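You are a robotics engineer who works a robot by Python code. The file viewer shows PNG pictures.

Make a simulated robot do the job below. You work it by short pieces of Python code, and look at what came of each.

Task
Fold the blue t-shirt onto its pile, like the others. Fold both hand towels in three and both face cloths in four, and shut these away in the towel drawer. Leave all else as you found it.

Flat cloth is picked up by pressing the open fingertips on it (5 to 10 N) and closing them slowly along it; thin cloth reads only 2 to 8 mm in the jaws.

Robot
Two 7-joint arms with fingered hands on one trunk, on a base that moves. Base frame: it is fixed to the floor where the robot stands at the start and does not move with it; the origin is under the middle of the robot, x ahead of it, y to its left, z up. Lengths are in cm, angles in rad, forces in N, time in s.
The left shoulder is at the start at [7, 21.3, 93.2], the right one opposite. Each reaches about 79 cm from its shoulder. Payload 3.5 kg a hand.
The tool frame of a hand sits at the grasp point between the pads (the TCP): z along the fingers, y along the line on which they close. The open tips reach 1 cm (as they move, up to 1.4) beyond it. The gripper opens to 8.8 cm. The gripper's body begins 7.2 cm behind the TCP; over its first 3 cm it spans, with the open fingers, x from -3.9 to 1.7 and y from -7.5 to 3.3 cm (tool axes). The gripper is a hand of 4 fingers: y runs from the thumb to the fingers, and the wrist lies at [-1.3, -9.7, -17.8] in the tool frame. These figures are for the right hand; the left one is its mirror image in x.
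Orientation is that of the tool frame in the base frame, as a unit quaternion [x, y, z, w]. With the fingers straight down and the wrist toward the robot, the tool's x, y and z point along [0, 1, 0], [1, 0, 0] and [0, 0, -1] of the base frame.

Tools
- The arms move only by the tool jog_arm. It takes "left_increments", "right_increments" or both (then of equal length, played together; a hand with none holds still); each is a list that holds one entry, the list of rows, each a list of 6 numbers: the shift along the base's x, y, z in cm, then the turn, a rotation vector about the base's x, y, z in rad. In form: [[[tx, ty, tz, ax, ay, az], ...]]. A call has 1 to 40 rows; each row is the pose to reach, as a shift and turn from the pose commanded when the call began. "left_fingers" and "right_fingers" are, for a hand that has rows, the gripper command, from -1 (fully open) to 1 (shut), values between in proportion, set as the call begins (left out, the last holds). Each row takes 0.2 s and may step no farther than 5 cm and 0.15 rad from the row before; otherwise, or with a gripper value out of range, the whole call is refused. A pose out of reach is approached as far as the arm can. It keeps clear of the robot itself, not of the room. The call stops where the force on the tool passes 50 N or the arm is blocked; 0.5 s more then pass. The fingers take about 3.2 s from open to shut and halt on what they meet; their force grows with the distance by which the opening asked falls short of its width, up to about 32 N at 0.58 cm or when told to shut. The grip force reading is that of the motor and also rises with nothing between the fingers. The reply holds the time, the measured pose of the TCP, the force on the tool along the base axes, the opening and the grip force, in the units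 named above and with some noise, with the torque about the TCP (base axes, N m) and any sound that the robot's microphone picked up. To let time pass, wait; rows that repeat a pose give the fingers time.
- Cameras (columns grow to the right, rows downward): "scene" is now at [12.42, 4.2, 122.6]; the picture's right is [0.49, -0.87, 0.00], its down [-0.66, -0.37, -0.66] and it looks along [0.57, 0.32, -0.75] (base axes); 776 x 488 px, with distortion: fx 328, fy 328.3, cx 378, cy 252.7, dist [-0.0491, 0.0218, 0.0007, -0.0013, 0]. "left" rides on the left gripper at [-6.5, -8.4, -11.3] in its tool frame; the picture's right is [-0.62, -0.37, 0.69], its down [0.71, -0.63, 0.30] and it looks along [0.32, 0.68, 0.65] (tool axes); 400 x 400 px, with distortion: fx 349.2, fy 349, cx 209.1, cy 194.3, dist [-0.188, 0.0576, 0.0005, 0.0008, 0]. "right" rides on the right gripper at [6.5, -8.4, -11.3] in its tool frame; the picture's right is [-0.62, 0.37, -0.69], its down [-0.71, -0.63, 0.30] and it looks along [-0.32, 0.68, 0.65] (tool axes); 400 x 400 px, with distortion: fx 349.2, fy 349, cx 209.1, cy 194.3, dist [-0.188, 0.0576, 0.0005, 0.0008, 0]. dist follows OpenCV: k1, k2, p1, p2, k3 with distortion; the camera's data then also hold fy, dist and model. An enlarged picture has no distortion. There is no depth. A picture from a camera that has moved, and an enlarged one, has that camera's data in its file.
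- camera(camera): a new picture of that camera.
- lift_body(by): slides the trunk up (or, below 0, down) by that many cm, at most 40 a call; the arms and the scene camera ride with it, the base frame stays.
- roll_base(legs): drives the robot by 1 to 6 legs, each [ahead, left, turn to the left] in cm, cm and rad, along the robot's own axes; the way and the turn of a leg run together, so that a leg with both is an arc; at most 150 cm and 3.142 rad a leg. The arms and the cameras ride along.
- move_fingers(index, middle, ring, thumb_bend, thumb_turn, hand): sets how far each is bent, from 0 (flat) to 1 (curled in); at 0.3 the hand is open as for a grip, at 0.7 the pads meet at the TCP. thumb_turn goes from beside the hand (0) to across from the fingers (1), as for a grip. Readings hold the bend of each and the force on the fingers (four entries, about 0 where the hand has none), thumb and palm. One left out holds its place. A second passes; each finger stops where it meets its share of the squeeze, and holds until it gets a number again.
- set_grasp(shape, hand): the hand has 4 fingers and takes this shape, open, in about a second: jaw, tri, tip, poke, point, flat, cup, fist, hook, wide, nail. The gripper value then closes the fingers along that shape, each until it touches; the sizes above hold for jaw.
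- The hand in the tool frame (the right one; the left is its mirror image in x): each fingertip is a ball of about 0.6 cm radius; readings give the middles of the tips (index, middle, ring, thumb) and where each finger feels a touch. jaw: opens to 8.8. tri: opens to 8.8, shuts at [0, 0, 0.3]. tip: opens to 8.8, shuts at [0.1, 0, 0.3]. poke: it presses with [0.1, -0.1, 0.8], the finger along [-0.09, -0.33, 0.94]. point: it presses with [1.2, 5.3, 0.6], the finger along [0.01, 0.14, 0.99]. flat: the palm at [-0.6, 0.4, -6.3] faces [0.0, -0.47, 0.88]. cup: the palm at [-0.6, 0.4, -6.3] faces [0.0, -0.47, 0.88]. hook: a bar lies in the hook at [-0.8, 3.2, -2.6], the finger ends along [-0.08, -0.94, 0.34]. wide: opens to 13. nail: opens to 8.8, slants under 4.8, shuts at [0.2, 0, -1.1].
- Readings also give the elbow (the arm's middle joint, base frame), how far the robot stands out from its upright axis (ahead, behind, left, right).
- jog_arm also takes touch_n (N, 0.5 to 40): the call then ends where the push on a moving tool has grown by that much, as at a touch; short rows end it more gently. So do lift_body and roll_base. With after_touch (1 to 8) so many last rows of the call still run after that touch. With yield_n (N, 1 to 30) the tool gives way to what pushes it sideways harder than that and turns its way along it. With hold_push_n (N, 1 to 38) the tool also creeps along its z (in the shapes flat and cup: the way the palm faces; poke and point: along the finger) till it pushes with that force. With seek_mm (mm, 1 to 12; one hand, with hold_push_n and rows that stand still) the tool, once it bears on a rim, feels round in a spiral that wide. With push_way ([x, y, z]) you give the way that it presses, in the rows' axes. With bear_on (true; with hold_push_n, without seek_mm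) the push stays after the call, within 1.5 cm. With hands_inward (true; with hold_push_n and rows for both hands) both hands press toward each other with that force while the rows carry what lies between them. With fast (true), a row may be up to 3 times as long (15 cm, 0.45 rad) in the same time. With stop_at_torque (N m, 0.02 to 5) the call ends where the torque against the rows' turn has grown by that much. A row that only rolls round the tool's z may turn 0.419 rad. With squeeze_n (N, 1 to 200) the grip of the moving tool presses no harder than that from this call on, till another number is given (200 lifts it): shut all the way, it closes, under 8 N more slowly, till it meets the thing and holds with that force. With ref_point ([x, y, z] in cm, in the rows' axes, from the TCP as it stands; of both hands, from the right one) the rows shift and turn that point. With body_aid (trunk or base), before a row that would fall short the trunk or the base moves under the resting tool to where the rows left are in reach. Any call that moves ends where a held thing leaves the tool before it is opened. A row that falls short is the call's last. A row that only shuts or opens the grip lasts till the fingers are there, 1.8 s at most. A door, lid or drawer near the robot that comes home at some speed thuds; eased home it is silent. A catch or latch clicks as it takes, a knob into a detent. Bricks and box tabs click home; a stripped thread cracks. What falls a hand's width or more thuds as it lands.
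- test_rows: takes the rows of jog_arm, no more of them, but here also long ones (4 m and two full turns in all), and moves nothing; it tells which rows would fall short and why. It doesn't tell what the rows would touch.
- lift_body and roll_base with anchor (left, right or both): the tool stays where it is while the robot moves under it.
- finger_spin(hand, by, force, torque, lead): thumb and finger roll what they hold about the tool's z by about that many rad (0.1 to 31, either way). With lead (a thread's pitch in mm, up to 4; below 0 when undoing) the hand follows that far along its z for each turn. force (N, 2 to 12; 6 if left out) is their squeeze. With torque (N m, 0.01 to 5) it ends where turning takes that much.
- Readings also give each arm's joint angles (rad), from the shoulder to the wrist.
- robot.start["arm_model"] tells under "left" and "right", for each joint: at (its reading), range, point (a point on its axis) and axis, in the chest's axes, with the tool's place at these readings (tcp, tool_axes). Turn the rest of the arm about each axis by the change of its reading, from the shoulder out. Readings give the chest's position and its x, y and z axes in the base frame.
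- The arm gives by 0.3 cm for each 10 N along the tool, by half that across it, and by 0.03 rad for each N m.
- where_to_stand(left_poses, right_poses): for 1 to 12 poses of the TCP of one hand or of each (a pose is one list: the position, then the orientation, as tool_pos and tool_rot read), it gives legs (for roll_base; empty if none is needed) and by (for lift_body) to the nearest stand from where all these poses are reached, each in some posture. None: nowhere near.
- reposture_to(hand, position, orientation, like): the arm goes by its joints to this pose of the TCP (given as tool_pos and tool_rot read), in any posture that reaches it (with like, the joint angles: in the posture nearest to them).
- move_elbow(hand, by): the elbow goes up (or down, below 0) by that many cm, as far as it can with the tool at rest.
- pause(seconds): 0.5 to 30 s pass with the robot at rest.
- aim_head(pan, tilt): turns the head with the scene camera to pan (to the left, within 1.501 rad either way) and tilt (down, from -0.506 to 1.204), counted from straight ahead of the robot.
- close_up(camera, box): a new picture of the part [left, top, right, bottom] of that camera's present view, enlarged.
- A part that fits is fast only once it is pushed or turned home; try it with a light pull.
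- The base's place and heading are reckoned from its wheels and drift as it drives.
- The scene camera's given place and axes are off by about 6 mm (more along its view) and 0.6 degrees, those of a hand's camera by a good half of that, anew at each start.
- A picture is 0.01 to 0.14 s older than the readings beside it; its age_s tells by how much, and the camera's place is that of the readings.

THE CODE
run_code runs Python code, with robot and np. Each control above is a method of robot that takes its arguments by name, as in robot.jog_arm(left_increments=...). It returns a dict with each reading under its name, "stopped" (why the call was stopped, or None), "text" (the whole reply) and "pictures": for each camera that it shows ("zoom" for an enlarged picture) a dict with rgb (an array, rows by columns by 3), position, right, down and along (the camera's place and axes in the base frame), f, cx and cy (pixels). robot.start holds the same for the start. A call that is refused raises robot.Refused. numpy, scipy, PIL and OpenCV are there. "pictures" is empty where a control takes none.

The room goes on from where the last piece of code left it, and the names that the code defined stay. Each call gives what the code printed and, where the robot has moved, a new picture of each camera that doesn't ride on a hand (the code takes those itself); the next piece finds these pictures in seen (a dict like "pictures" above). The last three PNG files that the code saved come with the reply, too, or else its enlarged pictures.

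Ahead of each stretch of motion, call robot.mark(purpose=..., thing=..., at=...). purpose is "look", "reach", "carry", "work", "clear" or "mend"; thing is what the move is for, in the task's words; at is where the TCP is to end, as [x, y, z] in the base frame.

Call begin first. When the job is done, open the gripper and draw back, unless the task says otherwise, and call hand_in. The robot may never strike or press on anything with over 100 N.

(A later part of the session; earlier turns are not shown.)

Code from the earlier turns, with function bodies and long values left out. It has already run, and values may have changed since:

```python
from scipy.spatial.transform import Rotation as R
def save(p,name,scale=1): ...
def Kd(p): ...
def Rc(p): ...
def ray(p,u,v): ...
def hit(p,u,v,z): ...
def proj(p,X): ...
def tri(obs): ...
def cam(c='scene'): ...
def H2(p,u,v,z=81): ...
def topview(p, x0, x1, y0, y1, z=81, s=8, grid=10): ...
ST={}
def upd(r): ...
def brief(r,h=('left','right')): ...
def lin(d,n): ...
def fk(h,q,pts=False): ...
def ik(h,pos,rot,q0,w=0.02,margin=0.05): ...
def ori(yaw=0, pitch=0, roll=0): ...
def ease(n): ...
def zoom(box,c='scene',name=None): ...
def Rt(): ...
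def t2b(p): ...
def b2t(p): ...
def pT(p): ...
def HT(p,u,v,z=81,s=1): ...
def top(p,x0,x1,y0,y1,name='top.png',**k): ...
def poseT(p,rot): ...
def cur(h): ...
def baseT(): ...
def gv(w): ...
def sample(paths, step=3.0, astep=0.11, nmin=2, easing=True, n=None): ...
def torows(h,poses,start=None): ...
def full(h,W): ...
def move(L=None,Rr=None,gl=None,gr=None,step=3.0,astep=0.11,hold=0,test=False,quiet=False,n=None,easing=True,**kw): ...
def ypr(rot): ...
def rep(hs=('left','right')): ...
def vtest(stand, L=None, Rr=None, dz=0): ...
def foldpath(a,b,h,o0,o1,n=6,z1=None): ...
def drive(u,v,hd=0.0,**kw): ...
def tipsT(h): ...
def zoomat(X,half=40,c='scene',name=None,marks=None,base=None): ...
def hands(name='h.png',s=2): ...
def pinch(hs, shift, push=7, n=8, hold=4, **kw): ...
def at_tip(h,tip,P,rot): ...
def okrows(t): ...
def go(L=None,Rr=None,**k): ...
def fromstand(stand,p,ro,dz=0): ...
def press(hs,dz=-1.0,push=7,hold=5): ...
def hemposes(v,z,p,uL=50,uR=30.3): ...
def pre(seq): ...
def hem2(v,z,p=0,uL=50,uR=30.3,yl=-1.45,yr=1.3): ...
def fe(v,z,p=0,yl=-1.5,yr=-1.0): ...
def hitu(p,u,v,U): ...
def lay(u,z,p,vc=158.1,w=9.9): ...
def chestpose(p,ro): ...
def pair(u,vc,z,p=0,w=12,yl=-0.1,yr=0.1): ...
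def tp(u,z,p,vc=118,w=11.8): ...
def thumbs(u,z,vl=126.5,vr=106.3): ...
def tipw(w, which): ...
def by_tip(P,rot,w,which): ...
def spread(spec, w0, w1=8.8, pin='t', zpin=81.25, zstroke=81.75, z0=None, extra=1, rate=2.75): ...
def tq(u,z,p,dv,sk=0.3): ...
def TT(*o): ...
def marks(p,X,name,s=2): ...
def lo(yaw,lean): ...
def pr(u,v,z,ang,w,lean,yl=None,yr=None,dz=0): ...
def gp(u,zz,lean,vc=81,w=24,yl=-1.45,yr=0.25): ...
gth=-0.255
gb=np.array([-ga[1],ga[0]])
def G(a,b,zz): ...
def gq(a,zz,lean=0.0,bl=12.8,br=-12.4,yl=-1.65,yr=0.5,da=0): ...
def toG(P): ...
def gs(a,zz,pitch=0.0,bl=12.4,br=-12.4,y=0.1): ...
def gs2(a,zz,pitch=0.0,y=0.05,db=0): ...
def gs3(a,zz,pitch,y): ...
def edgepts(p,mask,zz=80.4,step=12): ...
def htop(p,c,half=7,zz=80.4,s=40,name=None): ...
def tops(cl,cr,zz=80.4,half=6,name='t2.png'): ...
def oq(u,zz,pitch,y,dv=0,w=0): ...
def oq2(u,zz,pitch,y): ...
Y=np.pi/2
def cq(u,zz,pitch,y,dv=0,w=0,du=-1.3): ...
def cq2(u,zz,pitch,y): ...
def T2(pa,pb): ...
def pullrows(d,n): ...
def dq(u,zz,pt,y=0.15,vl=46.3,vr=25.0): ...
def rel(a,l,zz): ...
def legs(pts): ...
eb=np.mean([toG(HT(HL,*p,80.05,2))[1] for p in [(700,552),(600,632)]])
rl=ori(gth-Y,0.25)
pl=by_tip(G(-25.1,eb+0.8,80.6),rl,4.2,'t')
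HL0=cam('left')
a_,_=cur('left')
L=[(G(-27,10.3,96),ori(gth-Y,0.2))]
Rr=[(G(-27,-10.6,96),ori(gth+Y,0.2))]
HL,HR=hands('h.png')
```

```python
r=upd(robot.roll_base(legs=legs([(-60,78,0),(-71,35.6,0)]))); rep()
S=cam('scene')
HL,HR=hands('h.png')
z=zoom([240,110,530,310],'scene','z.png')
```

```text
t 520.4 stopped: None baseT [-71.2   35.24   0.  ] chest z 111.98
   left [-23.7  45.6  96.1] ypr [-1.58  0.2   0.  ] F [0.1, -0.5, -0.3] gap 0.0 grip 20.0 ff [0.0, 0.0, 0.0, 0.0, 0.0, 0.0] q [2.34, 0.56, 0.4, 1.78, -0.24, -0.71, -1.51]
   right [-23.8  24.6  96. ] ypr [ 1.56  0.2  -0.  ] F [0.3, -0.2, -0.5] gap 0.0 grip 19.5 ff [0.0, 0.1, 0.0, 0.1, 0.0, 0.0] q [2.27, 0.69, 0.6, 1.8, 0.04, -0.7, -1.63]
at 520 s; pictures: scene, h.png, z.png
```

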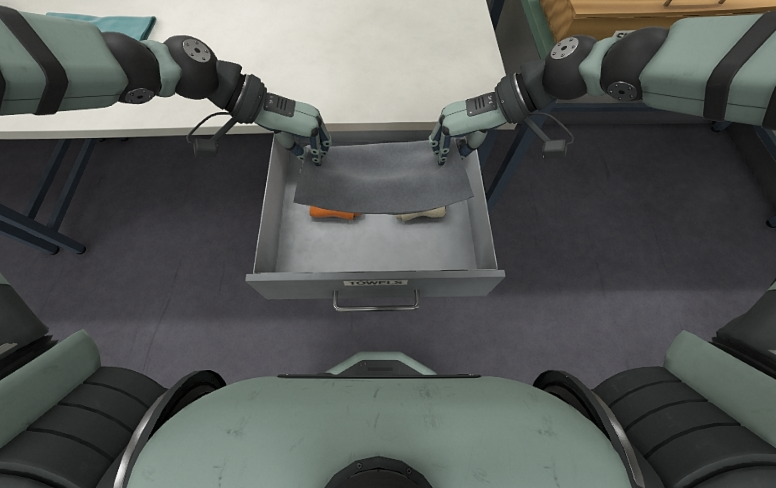

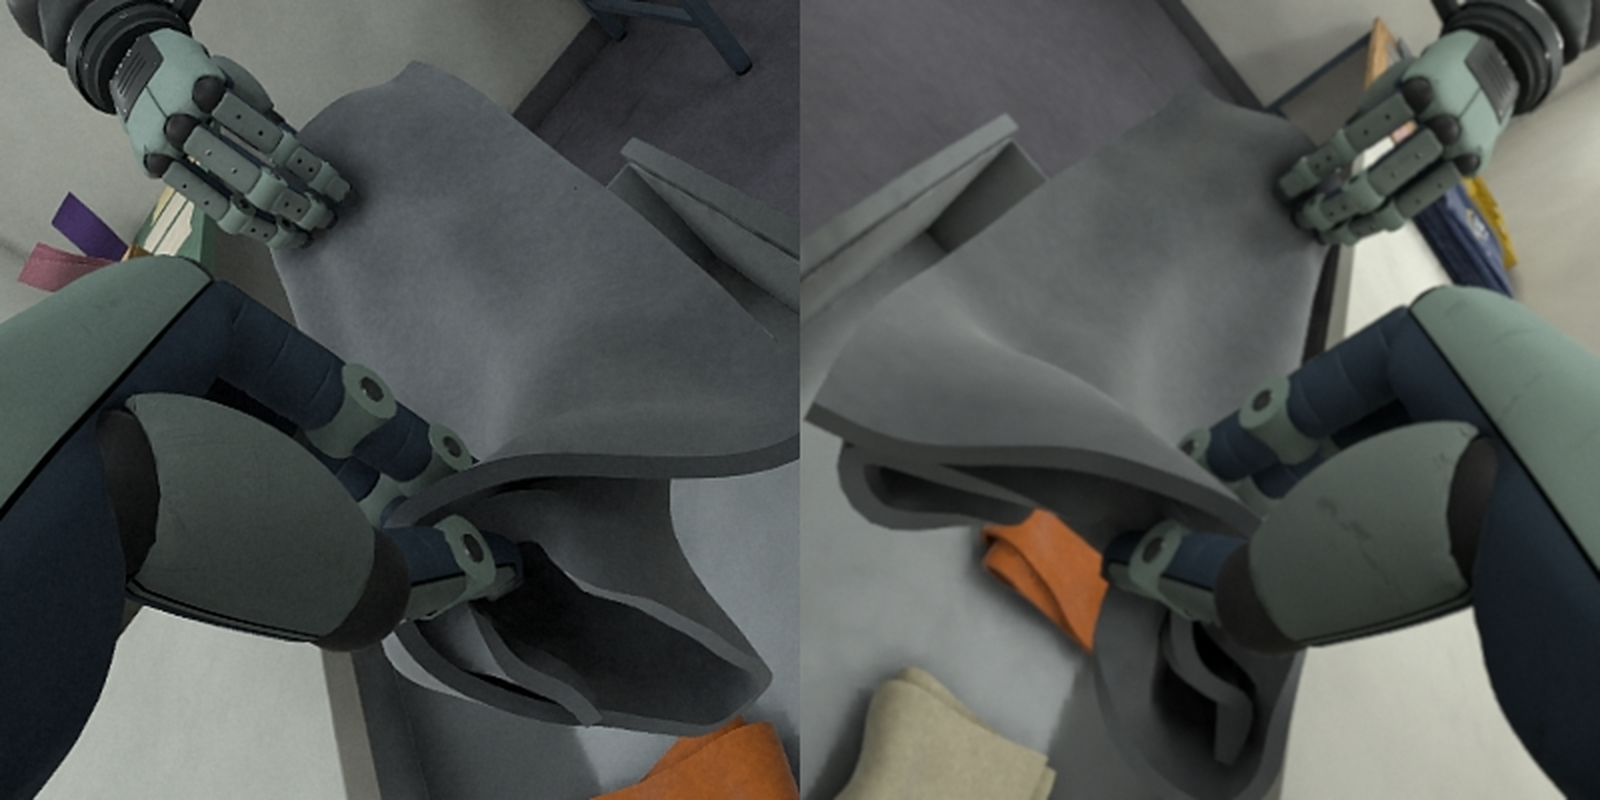

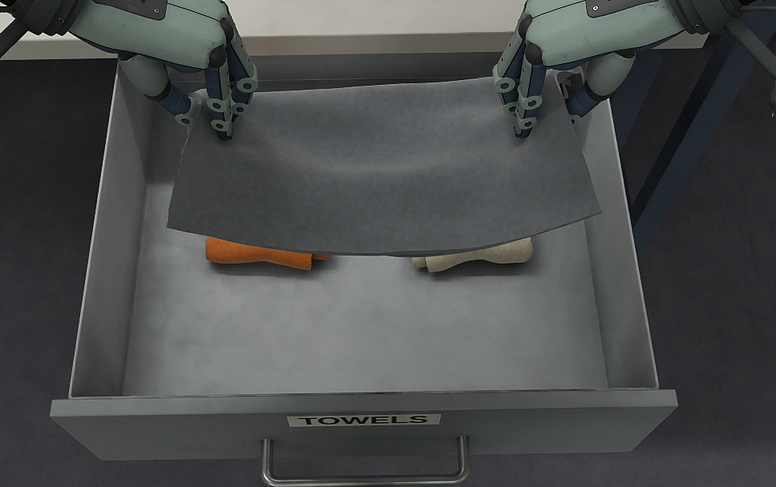

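```python
print('front inner',[HT(z,*p,76.5).tolist() for p in [(71,397),(658,389)]],'spines',[HT(z,*p,65.5).tolist() for p in [(310,268),(430,270),(208,260),(530,258)]])
def lo2(yaw,pitch,lean): return R.from_euler('y',-lean).as_matrix()@ori(yaw,pitch)
def hq(u,zz,w,pt,lean=0,vc=35.3): return ([u,vc+w/2,zz],lo2(-Y,pt,lean)),([u,vc-w/2,zz],lo2(Y,pt,lean))
seq=[hq(-26,88,21,0.18),hq(-27,82,21,0.15,-0.04),hq(-27.3,77,21.2,0.12,-0.08)]
L,Rr=pre(seq)
print(vtest(tuple(baseT()),*pre(seq+[hq(-27.6,70,21.8,0.1,-0.1),hq(-27.6,66.3,22.4,0.08,-0.12),hq(-27.6,66.8,25,0.05,-0.12)])))
r=go(L,Rr,step=2.0)
HL,HR=hands('h.png')
z=zoom([240,150,530,330],'scene','z.png')
```

```text
front inner [[-36.2, 60.6, 76.5], [-35.4, 10.7, 76.5]] spines [[-17.3, 41.7, 65.5], [-17.5, 28.8, 65.5], [-16.4, 52.8, 65.5], [-16.0, 18.0, 65.5]]
['every row is in reach']
t 523.2 stopped: None baseT [-71.2   35.23   0.  ] chest z 112.06
   left [-27.3  45.9  77. ] ypr [-1.56  0.12 -0.09] F [0.1, -0.4, -0.2] gap 0.0 grip 20.0 ff [0.1, 0.0, 0.0, 0.0, 0.0, 0.0] q [1.88, 0.44, 0.32, 1.69, -0.31, -0.47, -1.69]
   right [-27.3  24.8  77. ] ypr [1.56 0.12 0.08] F [0.1, -0.3, -0.8] gap 0.0 grip 19.7 ff [0.0, 0.0, 0.0, 0.0, 0.0, 0.1] q [1.83, 0.56, 0.52, 1.7, -0.07, -0.46, -1.81]
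at 524 s; pictures: scene, h.png, z.png
```

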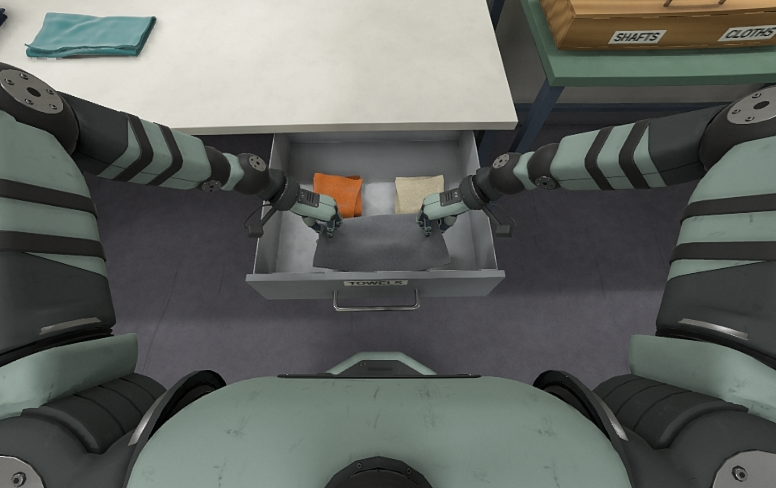

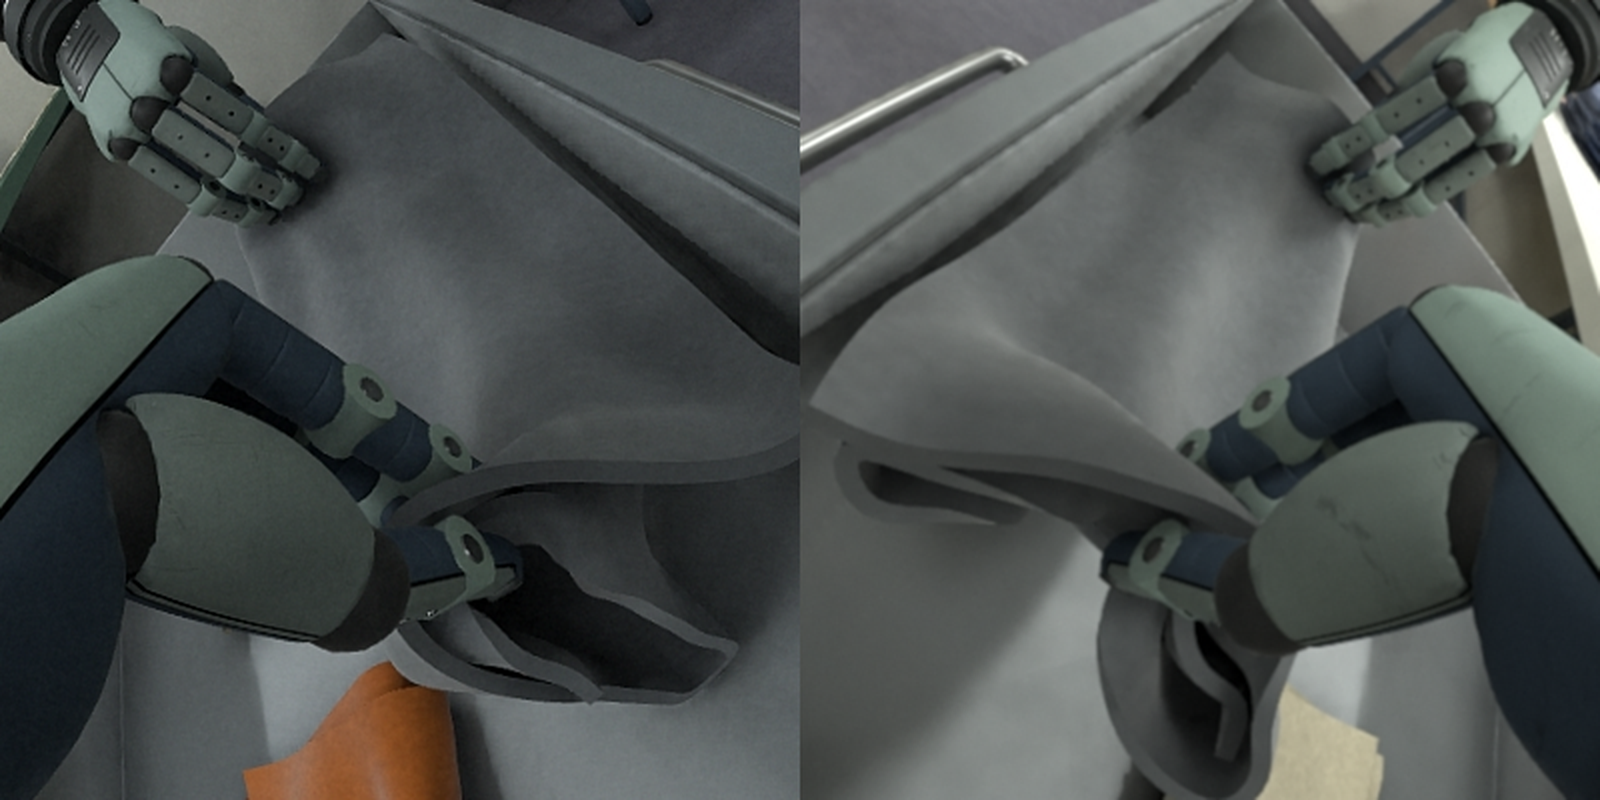

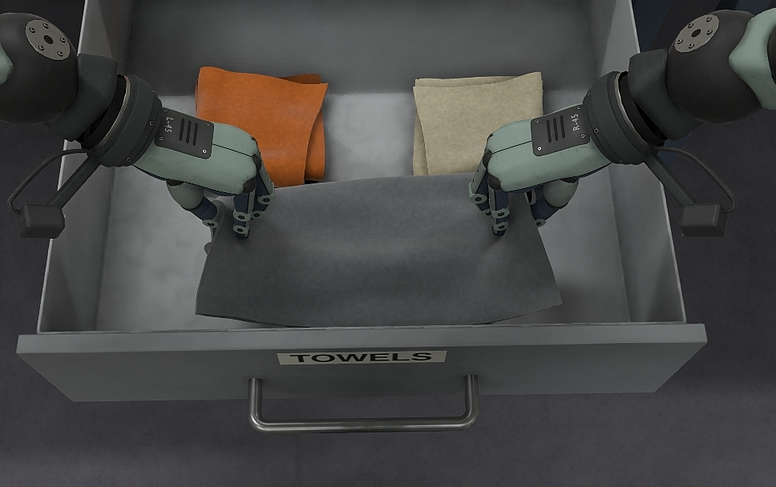

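```python
L,Rr=pre([hq(-27.0,71.5,21.7,0.1,-0.1)])
r=go(L,Rr,step=1.2)
HL,HR=hands('h.png')
z=zoom([240,150,530,330],'scene','z.png')
```

```text
t 525.2 stopped: None baseT [-71.2   35.23   0.  ] chest z 112.06
   left [-26.9  46.1  71.4] ypr [-1.56  0.1  -0.1 ] F [0.3, -1.1, 0.1] gap 0.0 grip 19.9 ff [0.0, 0.0, 0.1, 0.0, 0.0, 0.0] q [1.71, 0.38, 0.33, 1.52, -0.34, -0.47, -1.7]
   right [-27.   24.4  71.5] ypr [1.56 0.1  0.1 ] F [0.2, 0.3, -0.4] gap 0.0 grip 20.5 ff [0.0, 0.0, 0.1, 0.0, 0.0, 0.0] q [1.66, 0.49, 0.52, 1.54, -0.12, -0.49, -1.83]
at 525 s; pictures: scene, h.png, z.png
```

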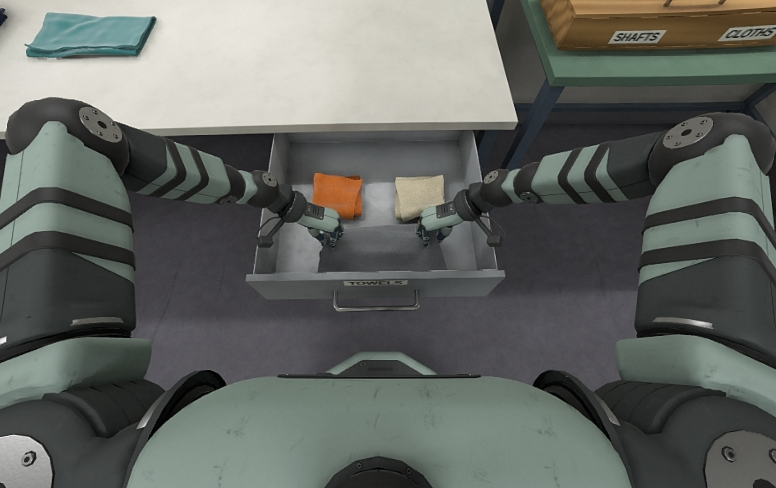

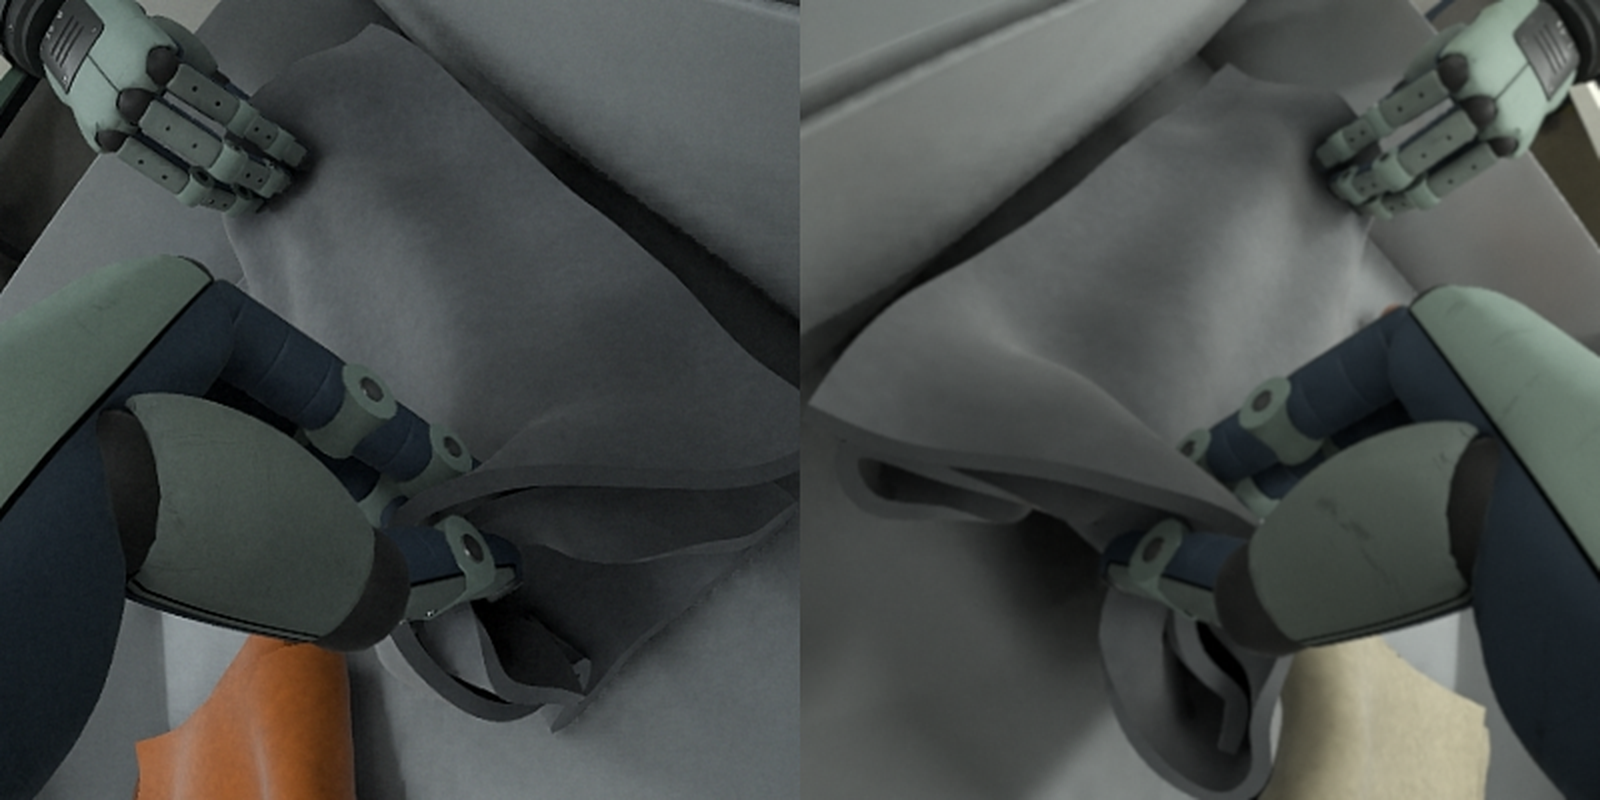

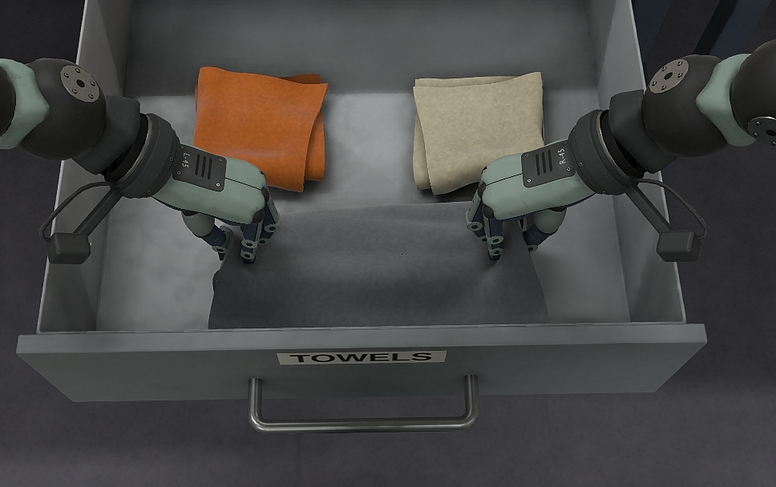

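```python
for p in [(795,505),(700,590),(620,660),(555,730)]: print(p,HT(HL,*p,64.3,2))
def hitv(p,x,y,V):
    a=HT(p,x,y,60,2); c=np.array(pT(p)['position']); t=(V-c[1])/(a[1]-c[1]); return np.round(c+t*(a-c),1)
for p in [(530,547),(620,562),(720,545),(795,505),(700,590),(555,730),(585,690),(560,705),(490,715),(440,690),(400,628),(470,610),(500,680),(585,665)]: print(p,hitv(HL,*p,48.5),hitv(HL,*p,47))
z1=zoom([170,230,400,400],'left','z1.png')
```

```text
(795, 505) [-32.6  47.7  64.3]
(700, 590) [-29.3  47.9  64.3]
(620, 660) [-26.3  48.1  64.3]
(555, 730) [-23.6  48.7  64.3]
(530, 547) [-28.5  48.5  71.9] [-27.7  47.   69.7]
(620, 562) [-29.1  48.5  69.3] [-28.4  47.   66.6]
(720, 545) [-30.7  48.5  66.9] [-30.3  47.   63.7]
(795, 505) [-32.6  48.5  66. ] [-32.6  47.   62.5]
(700, 590) [-29.5  48.5  65.6] [-28.9  47.   62.1]
(555, 730) [-23.4  48.5  63.9] [-21.5  47.   60. ]
(585, 690) [-25.3  48.5  65.1] [-23.8  47.   61.5]
(560, 705) [-24.5  48.5  65.1] [-22.8  47.   61.5]
(490, 715) [-23.6  48.5  67.2] [-21.7  47.   64. ]
(440, 690) [-24.1  48.5  69.8] [-22.3  47.   67.1]
(400, 628) [-25.6  48.5  72.6] [-24.2  47.   70.6]
(470, 610) [-26.6  48.5  71.6] [-25.4  47.   69.3]
(500, 680) [-24.9  48.5  68.4] [-23.3  47.   65.5]
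(585, 665) [-26.2  48.5  66.3] [-24.8  47.   62.9]
at 525 s; pictures: z1.png
```

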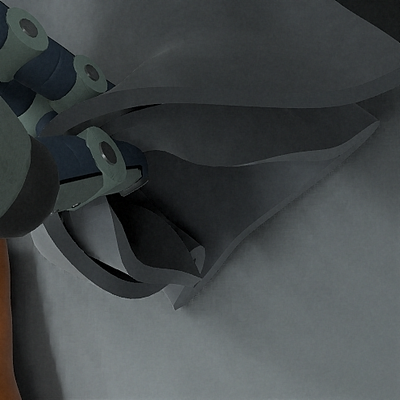

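```python
robot.mark(purpose='mend',thing='grey hand towel, spread the bottom layer',at=list(t2b([-27,46.4,66.5])))
L=[([-27,45.9,75],lo2(-Y,0.12,-0.06)),([-26.6,45.8,77],lo2(-Y,0.12,-0.03)),([-23.2,45.4,75.3],lo2(-Y-0.12,0.12,0.0)),([-20.6,44.9,72.8],lo2(-Y-0.22,0.12,0.0))]
Rr=[([-27.2,24.6,73],lo2(Y,0.1,-0.1)),([-27.3,24.8,74],lo2(Y,0.1,-0.1)),([-27.3,24.8,73],lo2(Y-0.1,0.1,-0.1)),([-27.2,24.8,71.5],lo2(Y-0.2,0.1,-0.1))]
r=go(L,Rr,step=1.3)
HL,HR=hands('h.png')
z=zoom([240,150,530,330],'scene','z.png')
z1=zoom([170,200,400,400],'left','z1.png')
```

```text
t 528.5 stopped: None baseT [-71.2   35.23   0.  ] chest z 112.1
   left [-20.7  44.9  72.8] ypr [-1.79  0.13 -0.  ] F [-0.1, -0.3, -0.3] gap 0.0 grip 20.2 ff [0.0, 0.0, 0.0, 0.0, 0.1, 0.0] q [1.62, 0.3, 0.42, 1.16, -0.37, -0.77, -1.77]
   right [-27.2  24.7  71.5] ypr [1.37 0.08 0.1 ] F [0.6, 0.1, -0.5] gap 0.0 grip 19.5 ff [0.0, 0.0, 0.1, 0.0, 0.1, 0.0] q [1.68, 0.54, 0.53, 1.65, -0.11, -0.28, -1.72]
at 529 s; pictures: scene, h.png, z.png, z1.png
```

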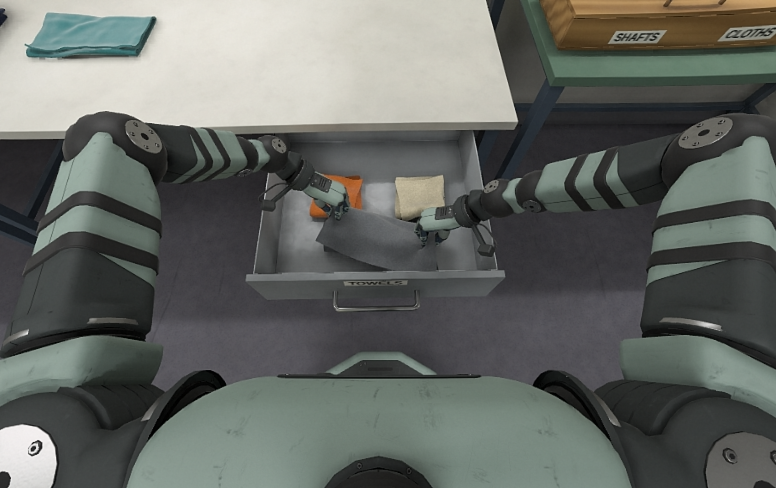

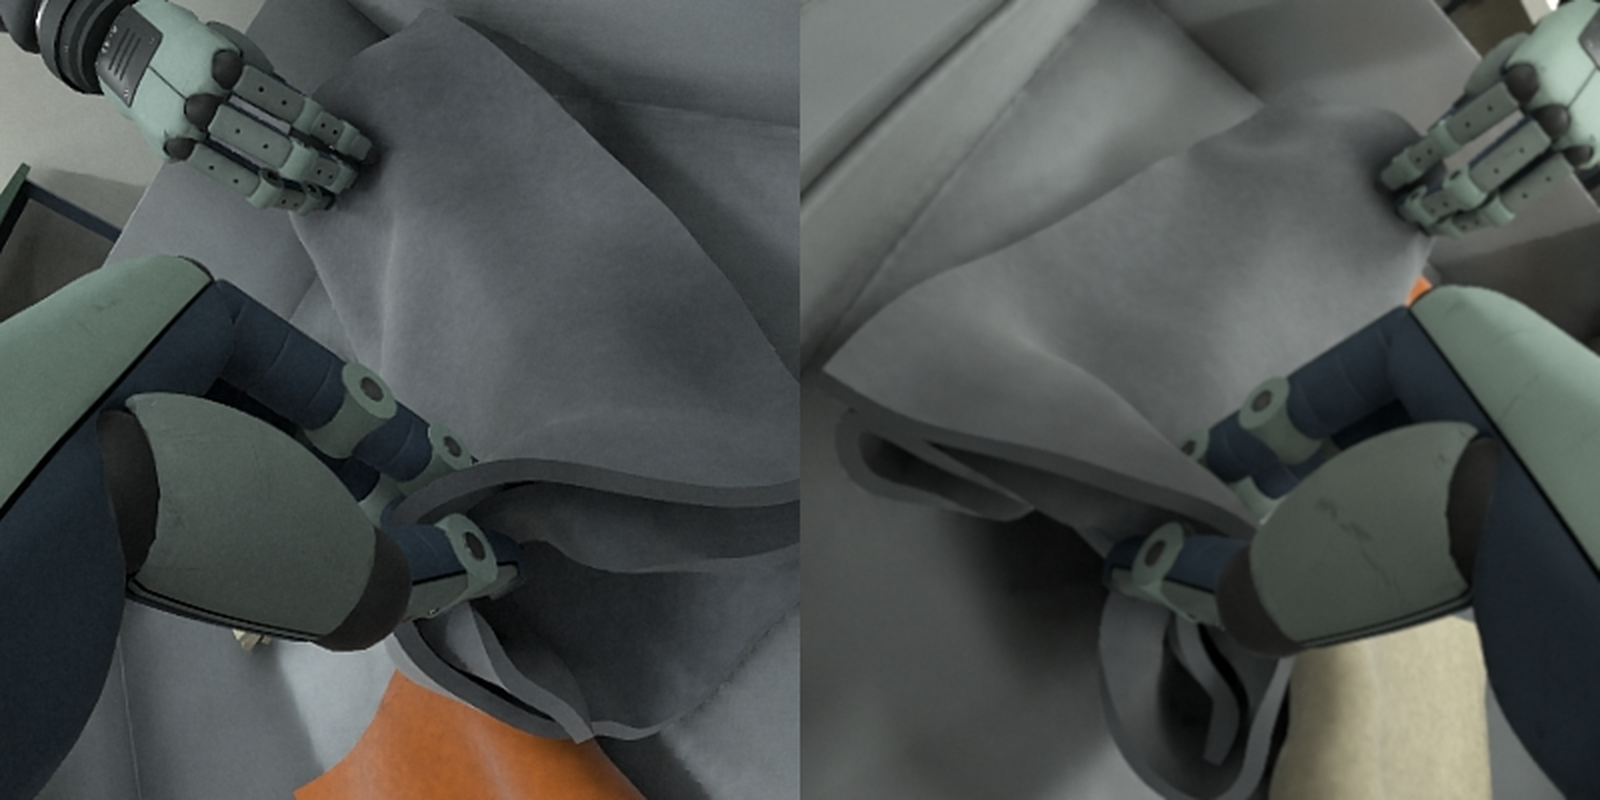

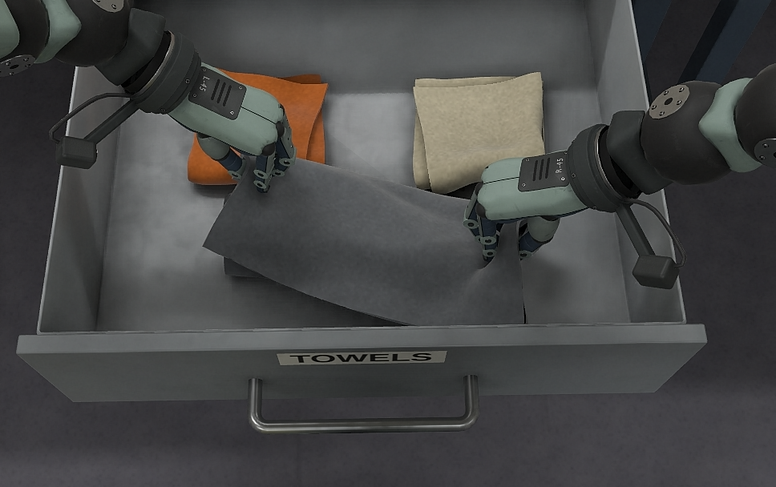

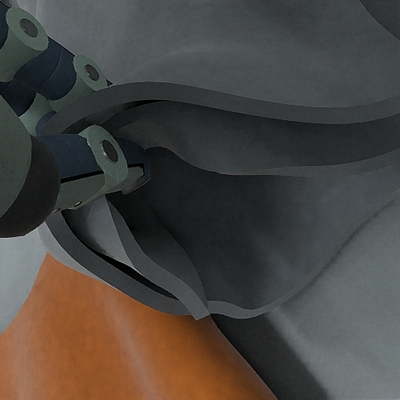

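```python
for p in [(790,610),(720,690),(670,725),(590,738),(500,700),(440,665),(400,630),(800,550),(620,570)]: print(p,HT(HL,*p,64.3,2),hitv(HL,*p,47.5))
print(HT(z,226,276,64.8))
L=[([-20.7,45.0,70.8],lo2(-Y-0.2,0.11,-0.02)),([-22.8,45.6,68.9],lo2(-Y-0.14,0.1,-0.06))]
Rr=[([-27.2,24.6,70],lo2(Y-0.18,0.1,-0.1)),([-27.1,24.4,68.7],lo2(Y-0.12,0.1,-0.11))]
r=go(L,Rr,step=1.0)
HL,HR=hands('h.png')
z=zoom([240,150,530,330],'scene','z.png')
```

```text
(790, 610) [-22.9  48.5  64.3] [-22.6  47.5  61.5]
(720, 690) [-20.1  48.4  64.3] [-19.4  47.5  62. ]
(670, 725) [-18.4  48.   64.3] [-17.9  47.5  63.1]
(590, 738) [-16.2  46.4  64.3] [-17.2  47.5  66.4]
(500, 700) [-14.4  43.1  64.3] [-18.   47.5  70.7]
(440, 665) [-13.1  40.1  64.3] [-18.6  47.5  73. ]
(400, 630) [-12.3  37.3  64.3] [-19.2  47.5  74.5]
(800, 550) [-24.3  47.8  64.3] [-24.2  47.5  63.7]
(620, 570) [-20.5  43.6  64.3] [-21.9  47.5  70.2]
[-26.2  48.7  64.8]
t 530.2 stopped: None baseT [-71.2   35.23   0.  ] chest z 112.1
   left [-22.7  45.5  69. ] ypr [-1.71  0.1  -0.06] F [0.0, -0.8, -0.3] gap 0.0 grip 19.9 ff [0.0, 0.0, 0.1, 0.0, 0.0, 0.1] q [1.55, 0.3, 0.4, 1.17, -0.36, -0.7, -1.74]
   right [-27.2  24.4  68.7] ypr [1.44 0.08 0.11] F [0.7, 0.0, -0.3] gap 0.0 grip 19.9 ff [0.0, 0.1, 0.1, 0.1, 0.1, 0.0] q [1.58, 0.49, 0.52, 1.52, -0.15, -0.38, -1.76]
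at 530 s; pictures: scene, h.png, z.png
```

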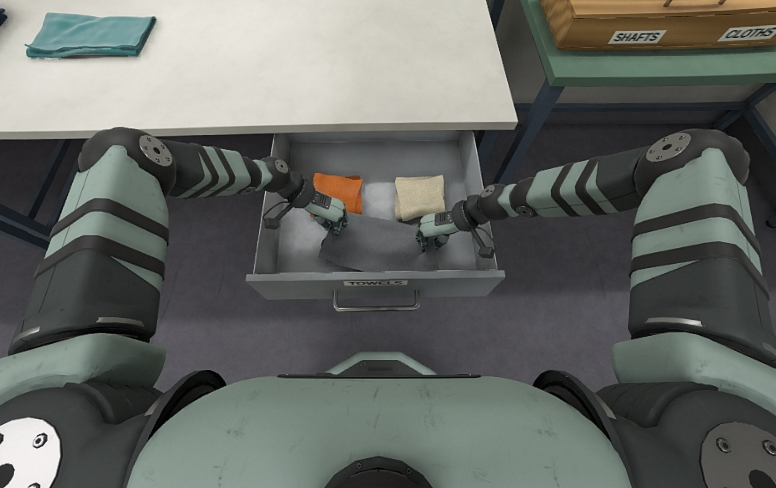

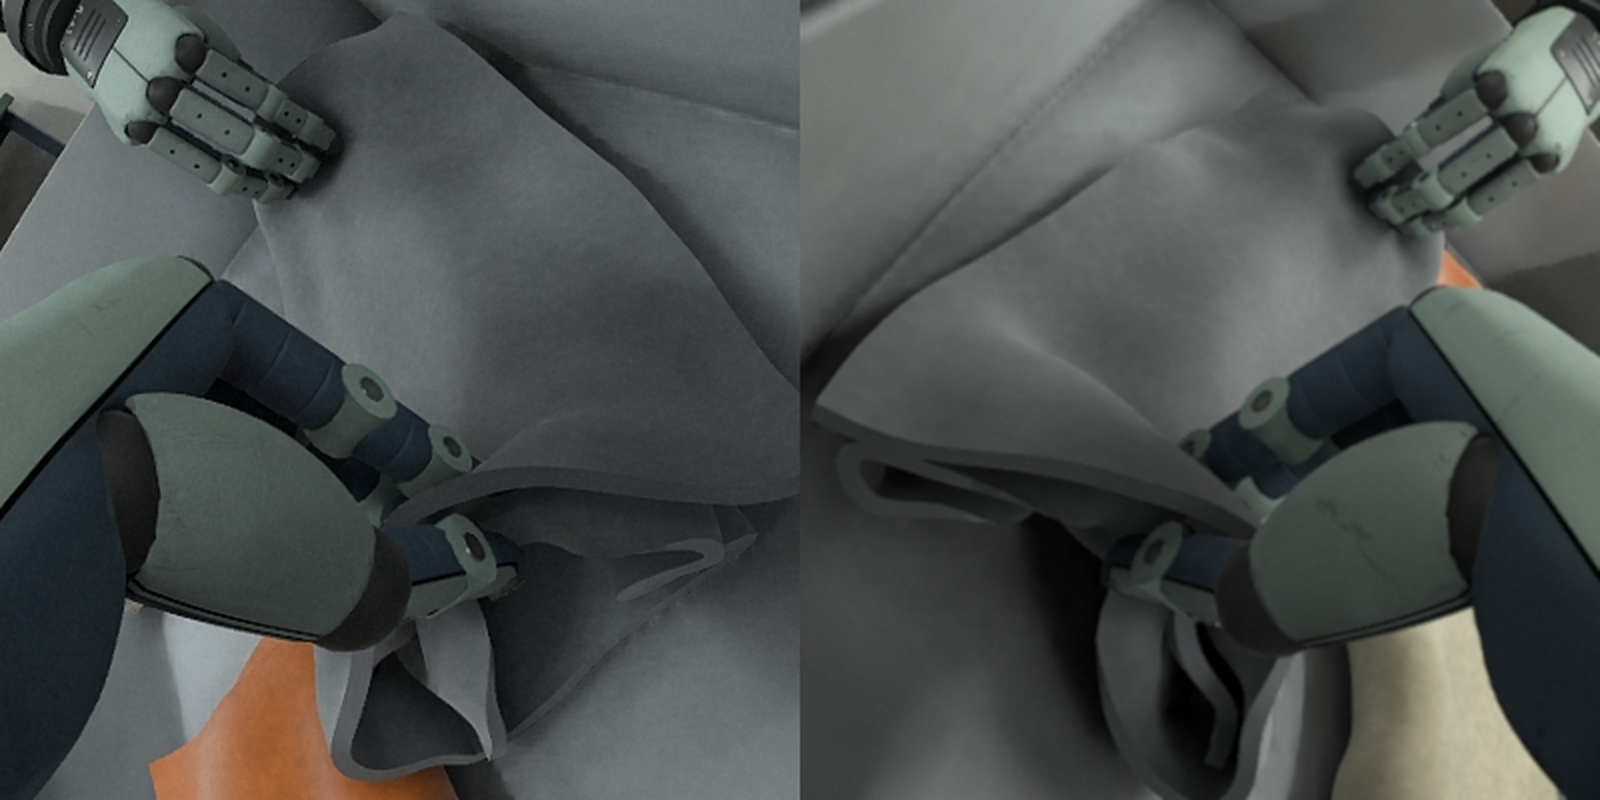

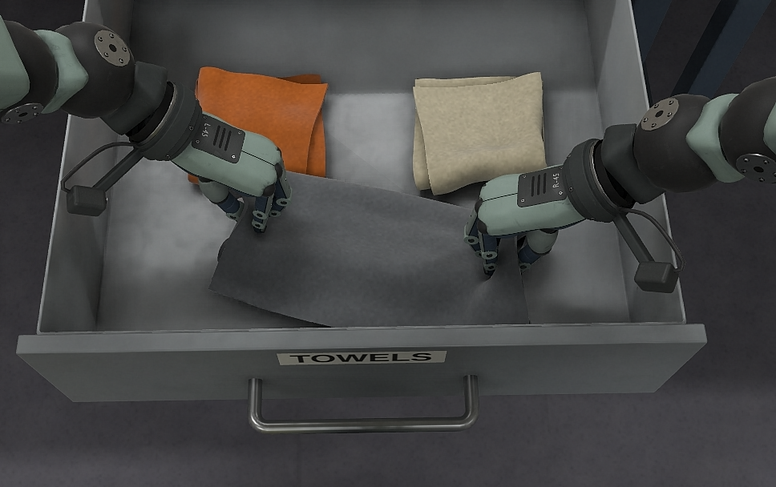

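```python
L=[([-23.8,45.6,72.5],lo2(-Y-0.1,0.11,-0.06)),([-26.3,45.8,76.3],lo2(-Y-0.03,0.12,-0.08)),([-27.9,45.9,77.6],lo2(-Y,0.12,-0.08))]
Rr=[([-27.2,24.5,71],lo2(Y-0.08,0.1,-0.1)),([-27.3,24.7,74],lo2(Y,0.11,-0.09)),([-27.3,24.8,75.5],lo2(Y,0.12,-0.08))]
r=go(L,Rr,step=1.5)
HL0,HR0=hands('h1.png')
L=[([-27.8,46.1,73.2],lo2(-Y,0.1,-0.1))]; Rr=[([-27.1,24.5,72],lo2(Y,0.1,-0.1))]
r=go(L,Rr,step=1.2)
HL,HR=hands('h.png')
z=zoom([240,150,530,330],'scene','z.png')
```

```text
t 532.6 stopped: None baseT [-71.2   35.23   0.  ] chest z 111.98
   left [-28.   46.   77.6] ypr [-1.56  0.13 -0.08] F [0.2, -0.4, -0.3] gap 0.0 grip 19.8 ff [0.1, 0.0, 0.0, 0.0, 0.0, 0.1] q [1.91, 0.46, 0.33, 1.73, -0.29, -0.45, -1.71]
   right [-27.2  24.8  75.5] ypr [1.56 0.12 0.08] F [0.0, -0.1, -0.6] gap 0.0 grip 19.6 ff [0.1, 0.1, 0.1, 0.0, 0.0, 0.1] q [1.79, 0.53, 0.5, 1.66, -0.11, -0.47, -1.81]
t 534.7 stopped: None baseT [-71.2   35.23   0.  ] chest z 111.98
   left [-27.7  46.1  73.1] ypr [-1.56  0.1  -0.1 ] F [0.2, -0.7, -0.1] gap 0.0 grip 20.4 ff [0.0, 0.1, 0.0, 0.1, 0.0, 0.0] q [1.77, 0.42, 0.34, 1.61, -0.31, -0.45, -1.72]
   right [-27.1  24.6  72. ] ypr [1.56 0.1  0.1 ] F [0.1, 0.3, -0.5] gap 0.0 grip 19.9 ff [0.0, 0.0, 0.0, 0.0, 0.0, 0.0] q [1.69, 0.48, 0.5, 1.57, -0.13, -0.47, -1.81]
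at 535 s; pictures: scene, h1.png, h.png, z.png
```

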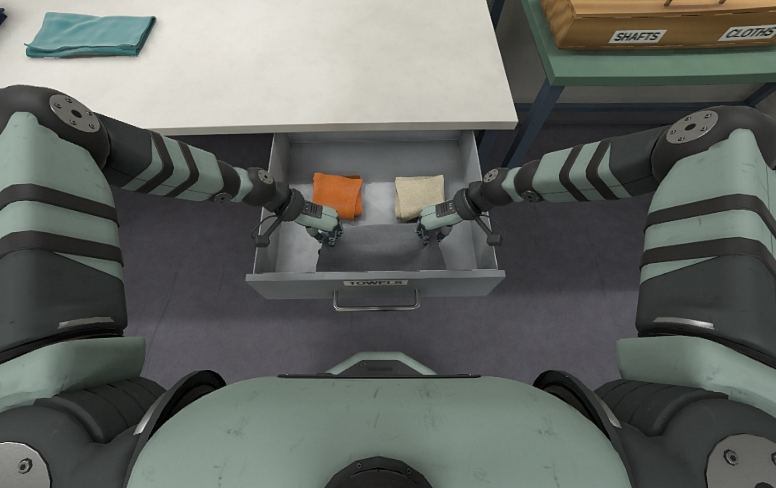

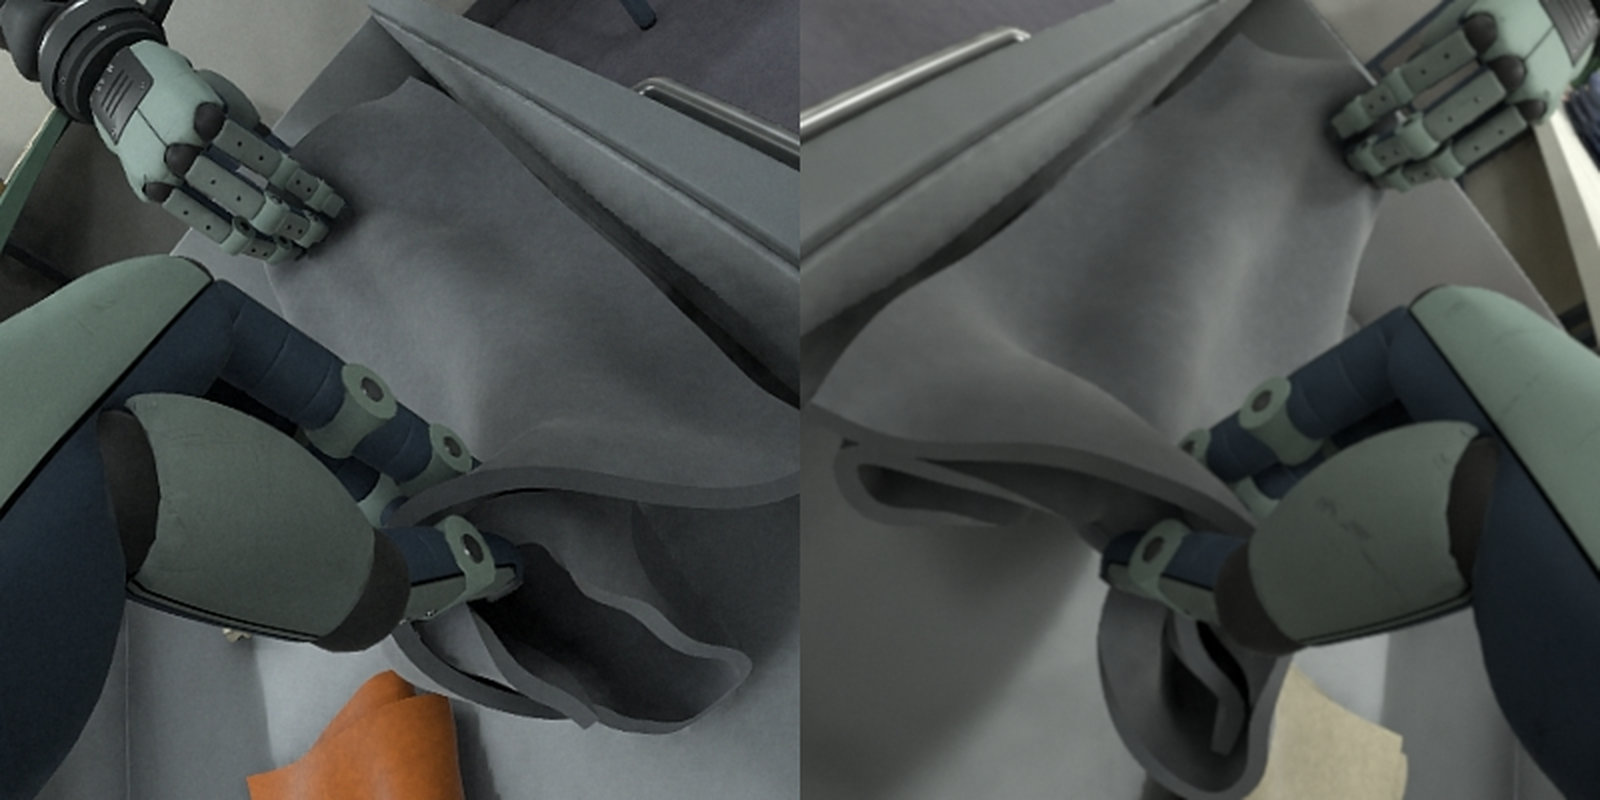

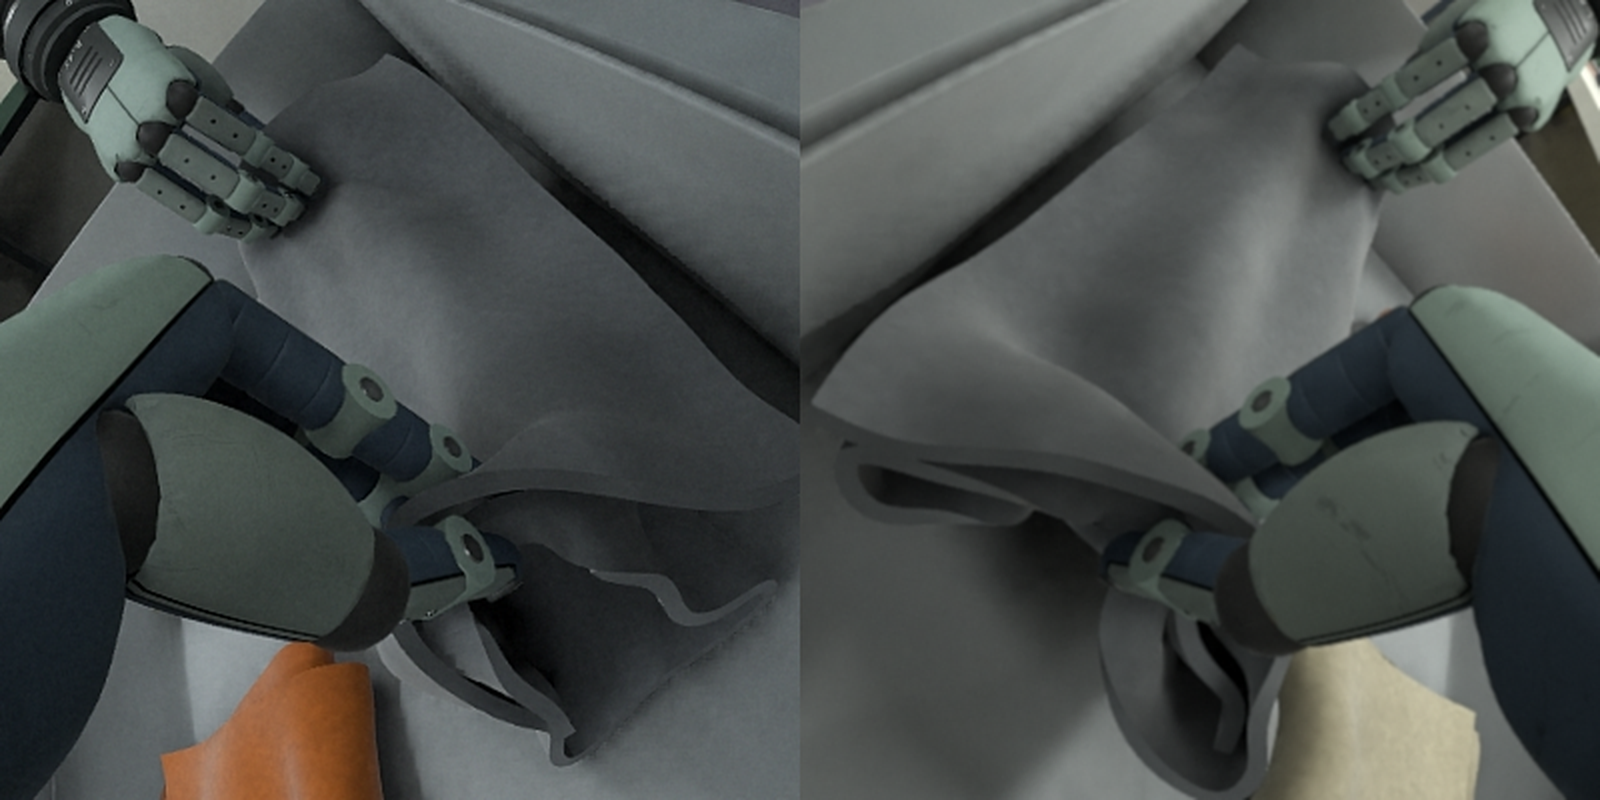

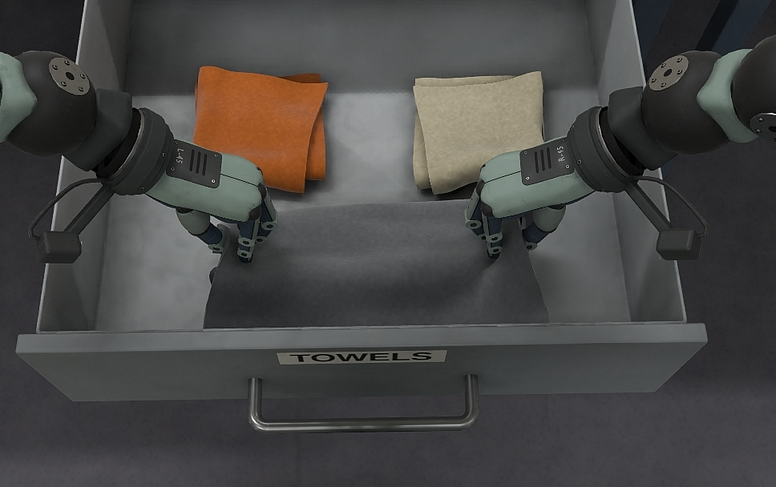

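```python
for p in [(775,590),(700,655),(640,710),(562,765)]: print(p,HT(HL,*p,64.2,2))
for p in [(530,547),(592,572),(660,585),(690,618),(772,585),(562,762),(556,742),(572,733),(520,715),(450,685),(400,628)]: print(p,hitv(HL,*p,48.3))
```

```text
(775, 590) [-31.4  48.4  64.2]
(700, 655) [-28.6  48.6  64.2]
(640, 710) [-26.2  48.9  64.2]
(562, 765) [-23.2  48.9  64.2]
(530, 547) [-29.1  48.3  73.4]
(592, 572) [-29.3  48.3  71.3]
(660, 585) [-29.8  48.3  68.8]
(690, 618) [-29.4  48.3  66.1]
(772, 585) [-31.4  48.3  64.3]
(562, 762) [-22.4  48.3  62.6]
(556, 742) [-23.4  48.3  64.3]
(572, 733) [-24.   48.3  64.3]
(520, 715) [-24.3  48.3  67.5]
(450, 685) [-24.9  48.3  71.2]
(400, 628) [-26.2  48.3  74.1]
at 535 s; pictures: none, as the robot has not moved
```

```python
L=[([-25.2,46.0,71.6],lo2(-Y-0.04,0.1,-0.08)),([-23.4,46.0,69.3],lo2(-Y-0.08,0.09,-0.06)),([-23.0,46.1,67.2],lo2(-Y-0.08,0.08,-0.05))]
Rr=[([-27.0,24.4,70.6],lo2(Y-0.03,0.1,-0.1)),([-26.9,24.3,68.8],lo2(Y-0.05,0.09,-0.1)),([-26.8,24.2,67.0],lo2(Y-0.05,0.08,-0.1))]
r=go(L,Rr,step=1.0)
HL,HR=hands('h.png')
z=zoom([240,150,530,330],'scene','z.png')
```

```text
t 537.5 stopped: None baseT [-71.2   35.23   0.  ] chest z 112.05
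   left [-23.   46.   67.2] ypr [-1.65  0.09 -0.05] F [-0.5, -2.6, 0.8] gap 0.0 grip 20.3 ff [0.1, 0.0, 0.0, 0.0, 0.0, 0.0] q [1.51, 0.3, 0.39, 1.17, -0.36, -0.63, -1.73]
   right [-26.8  24.2  67. ] ypr [1.51 0.08 0.1 ] F [0.6, 2.5, -0.1] gap 0.0 grip 19.9 ff [0.1, 0.1, 0.1, 0.0, 0.0, 0.0] q [1.53, 0.46, 0.54, 1.42, -0.14, -0.46, -1.83]
at 538 s; pictures: scene, h.png, z.png
```

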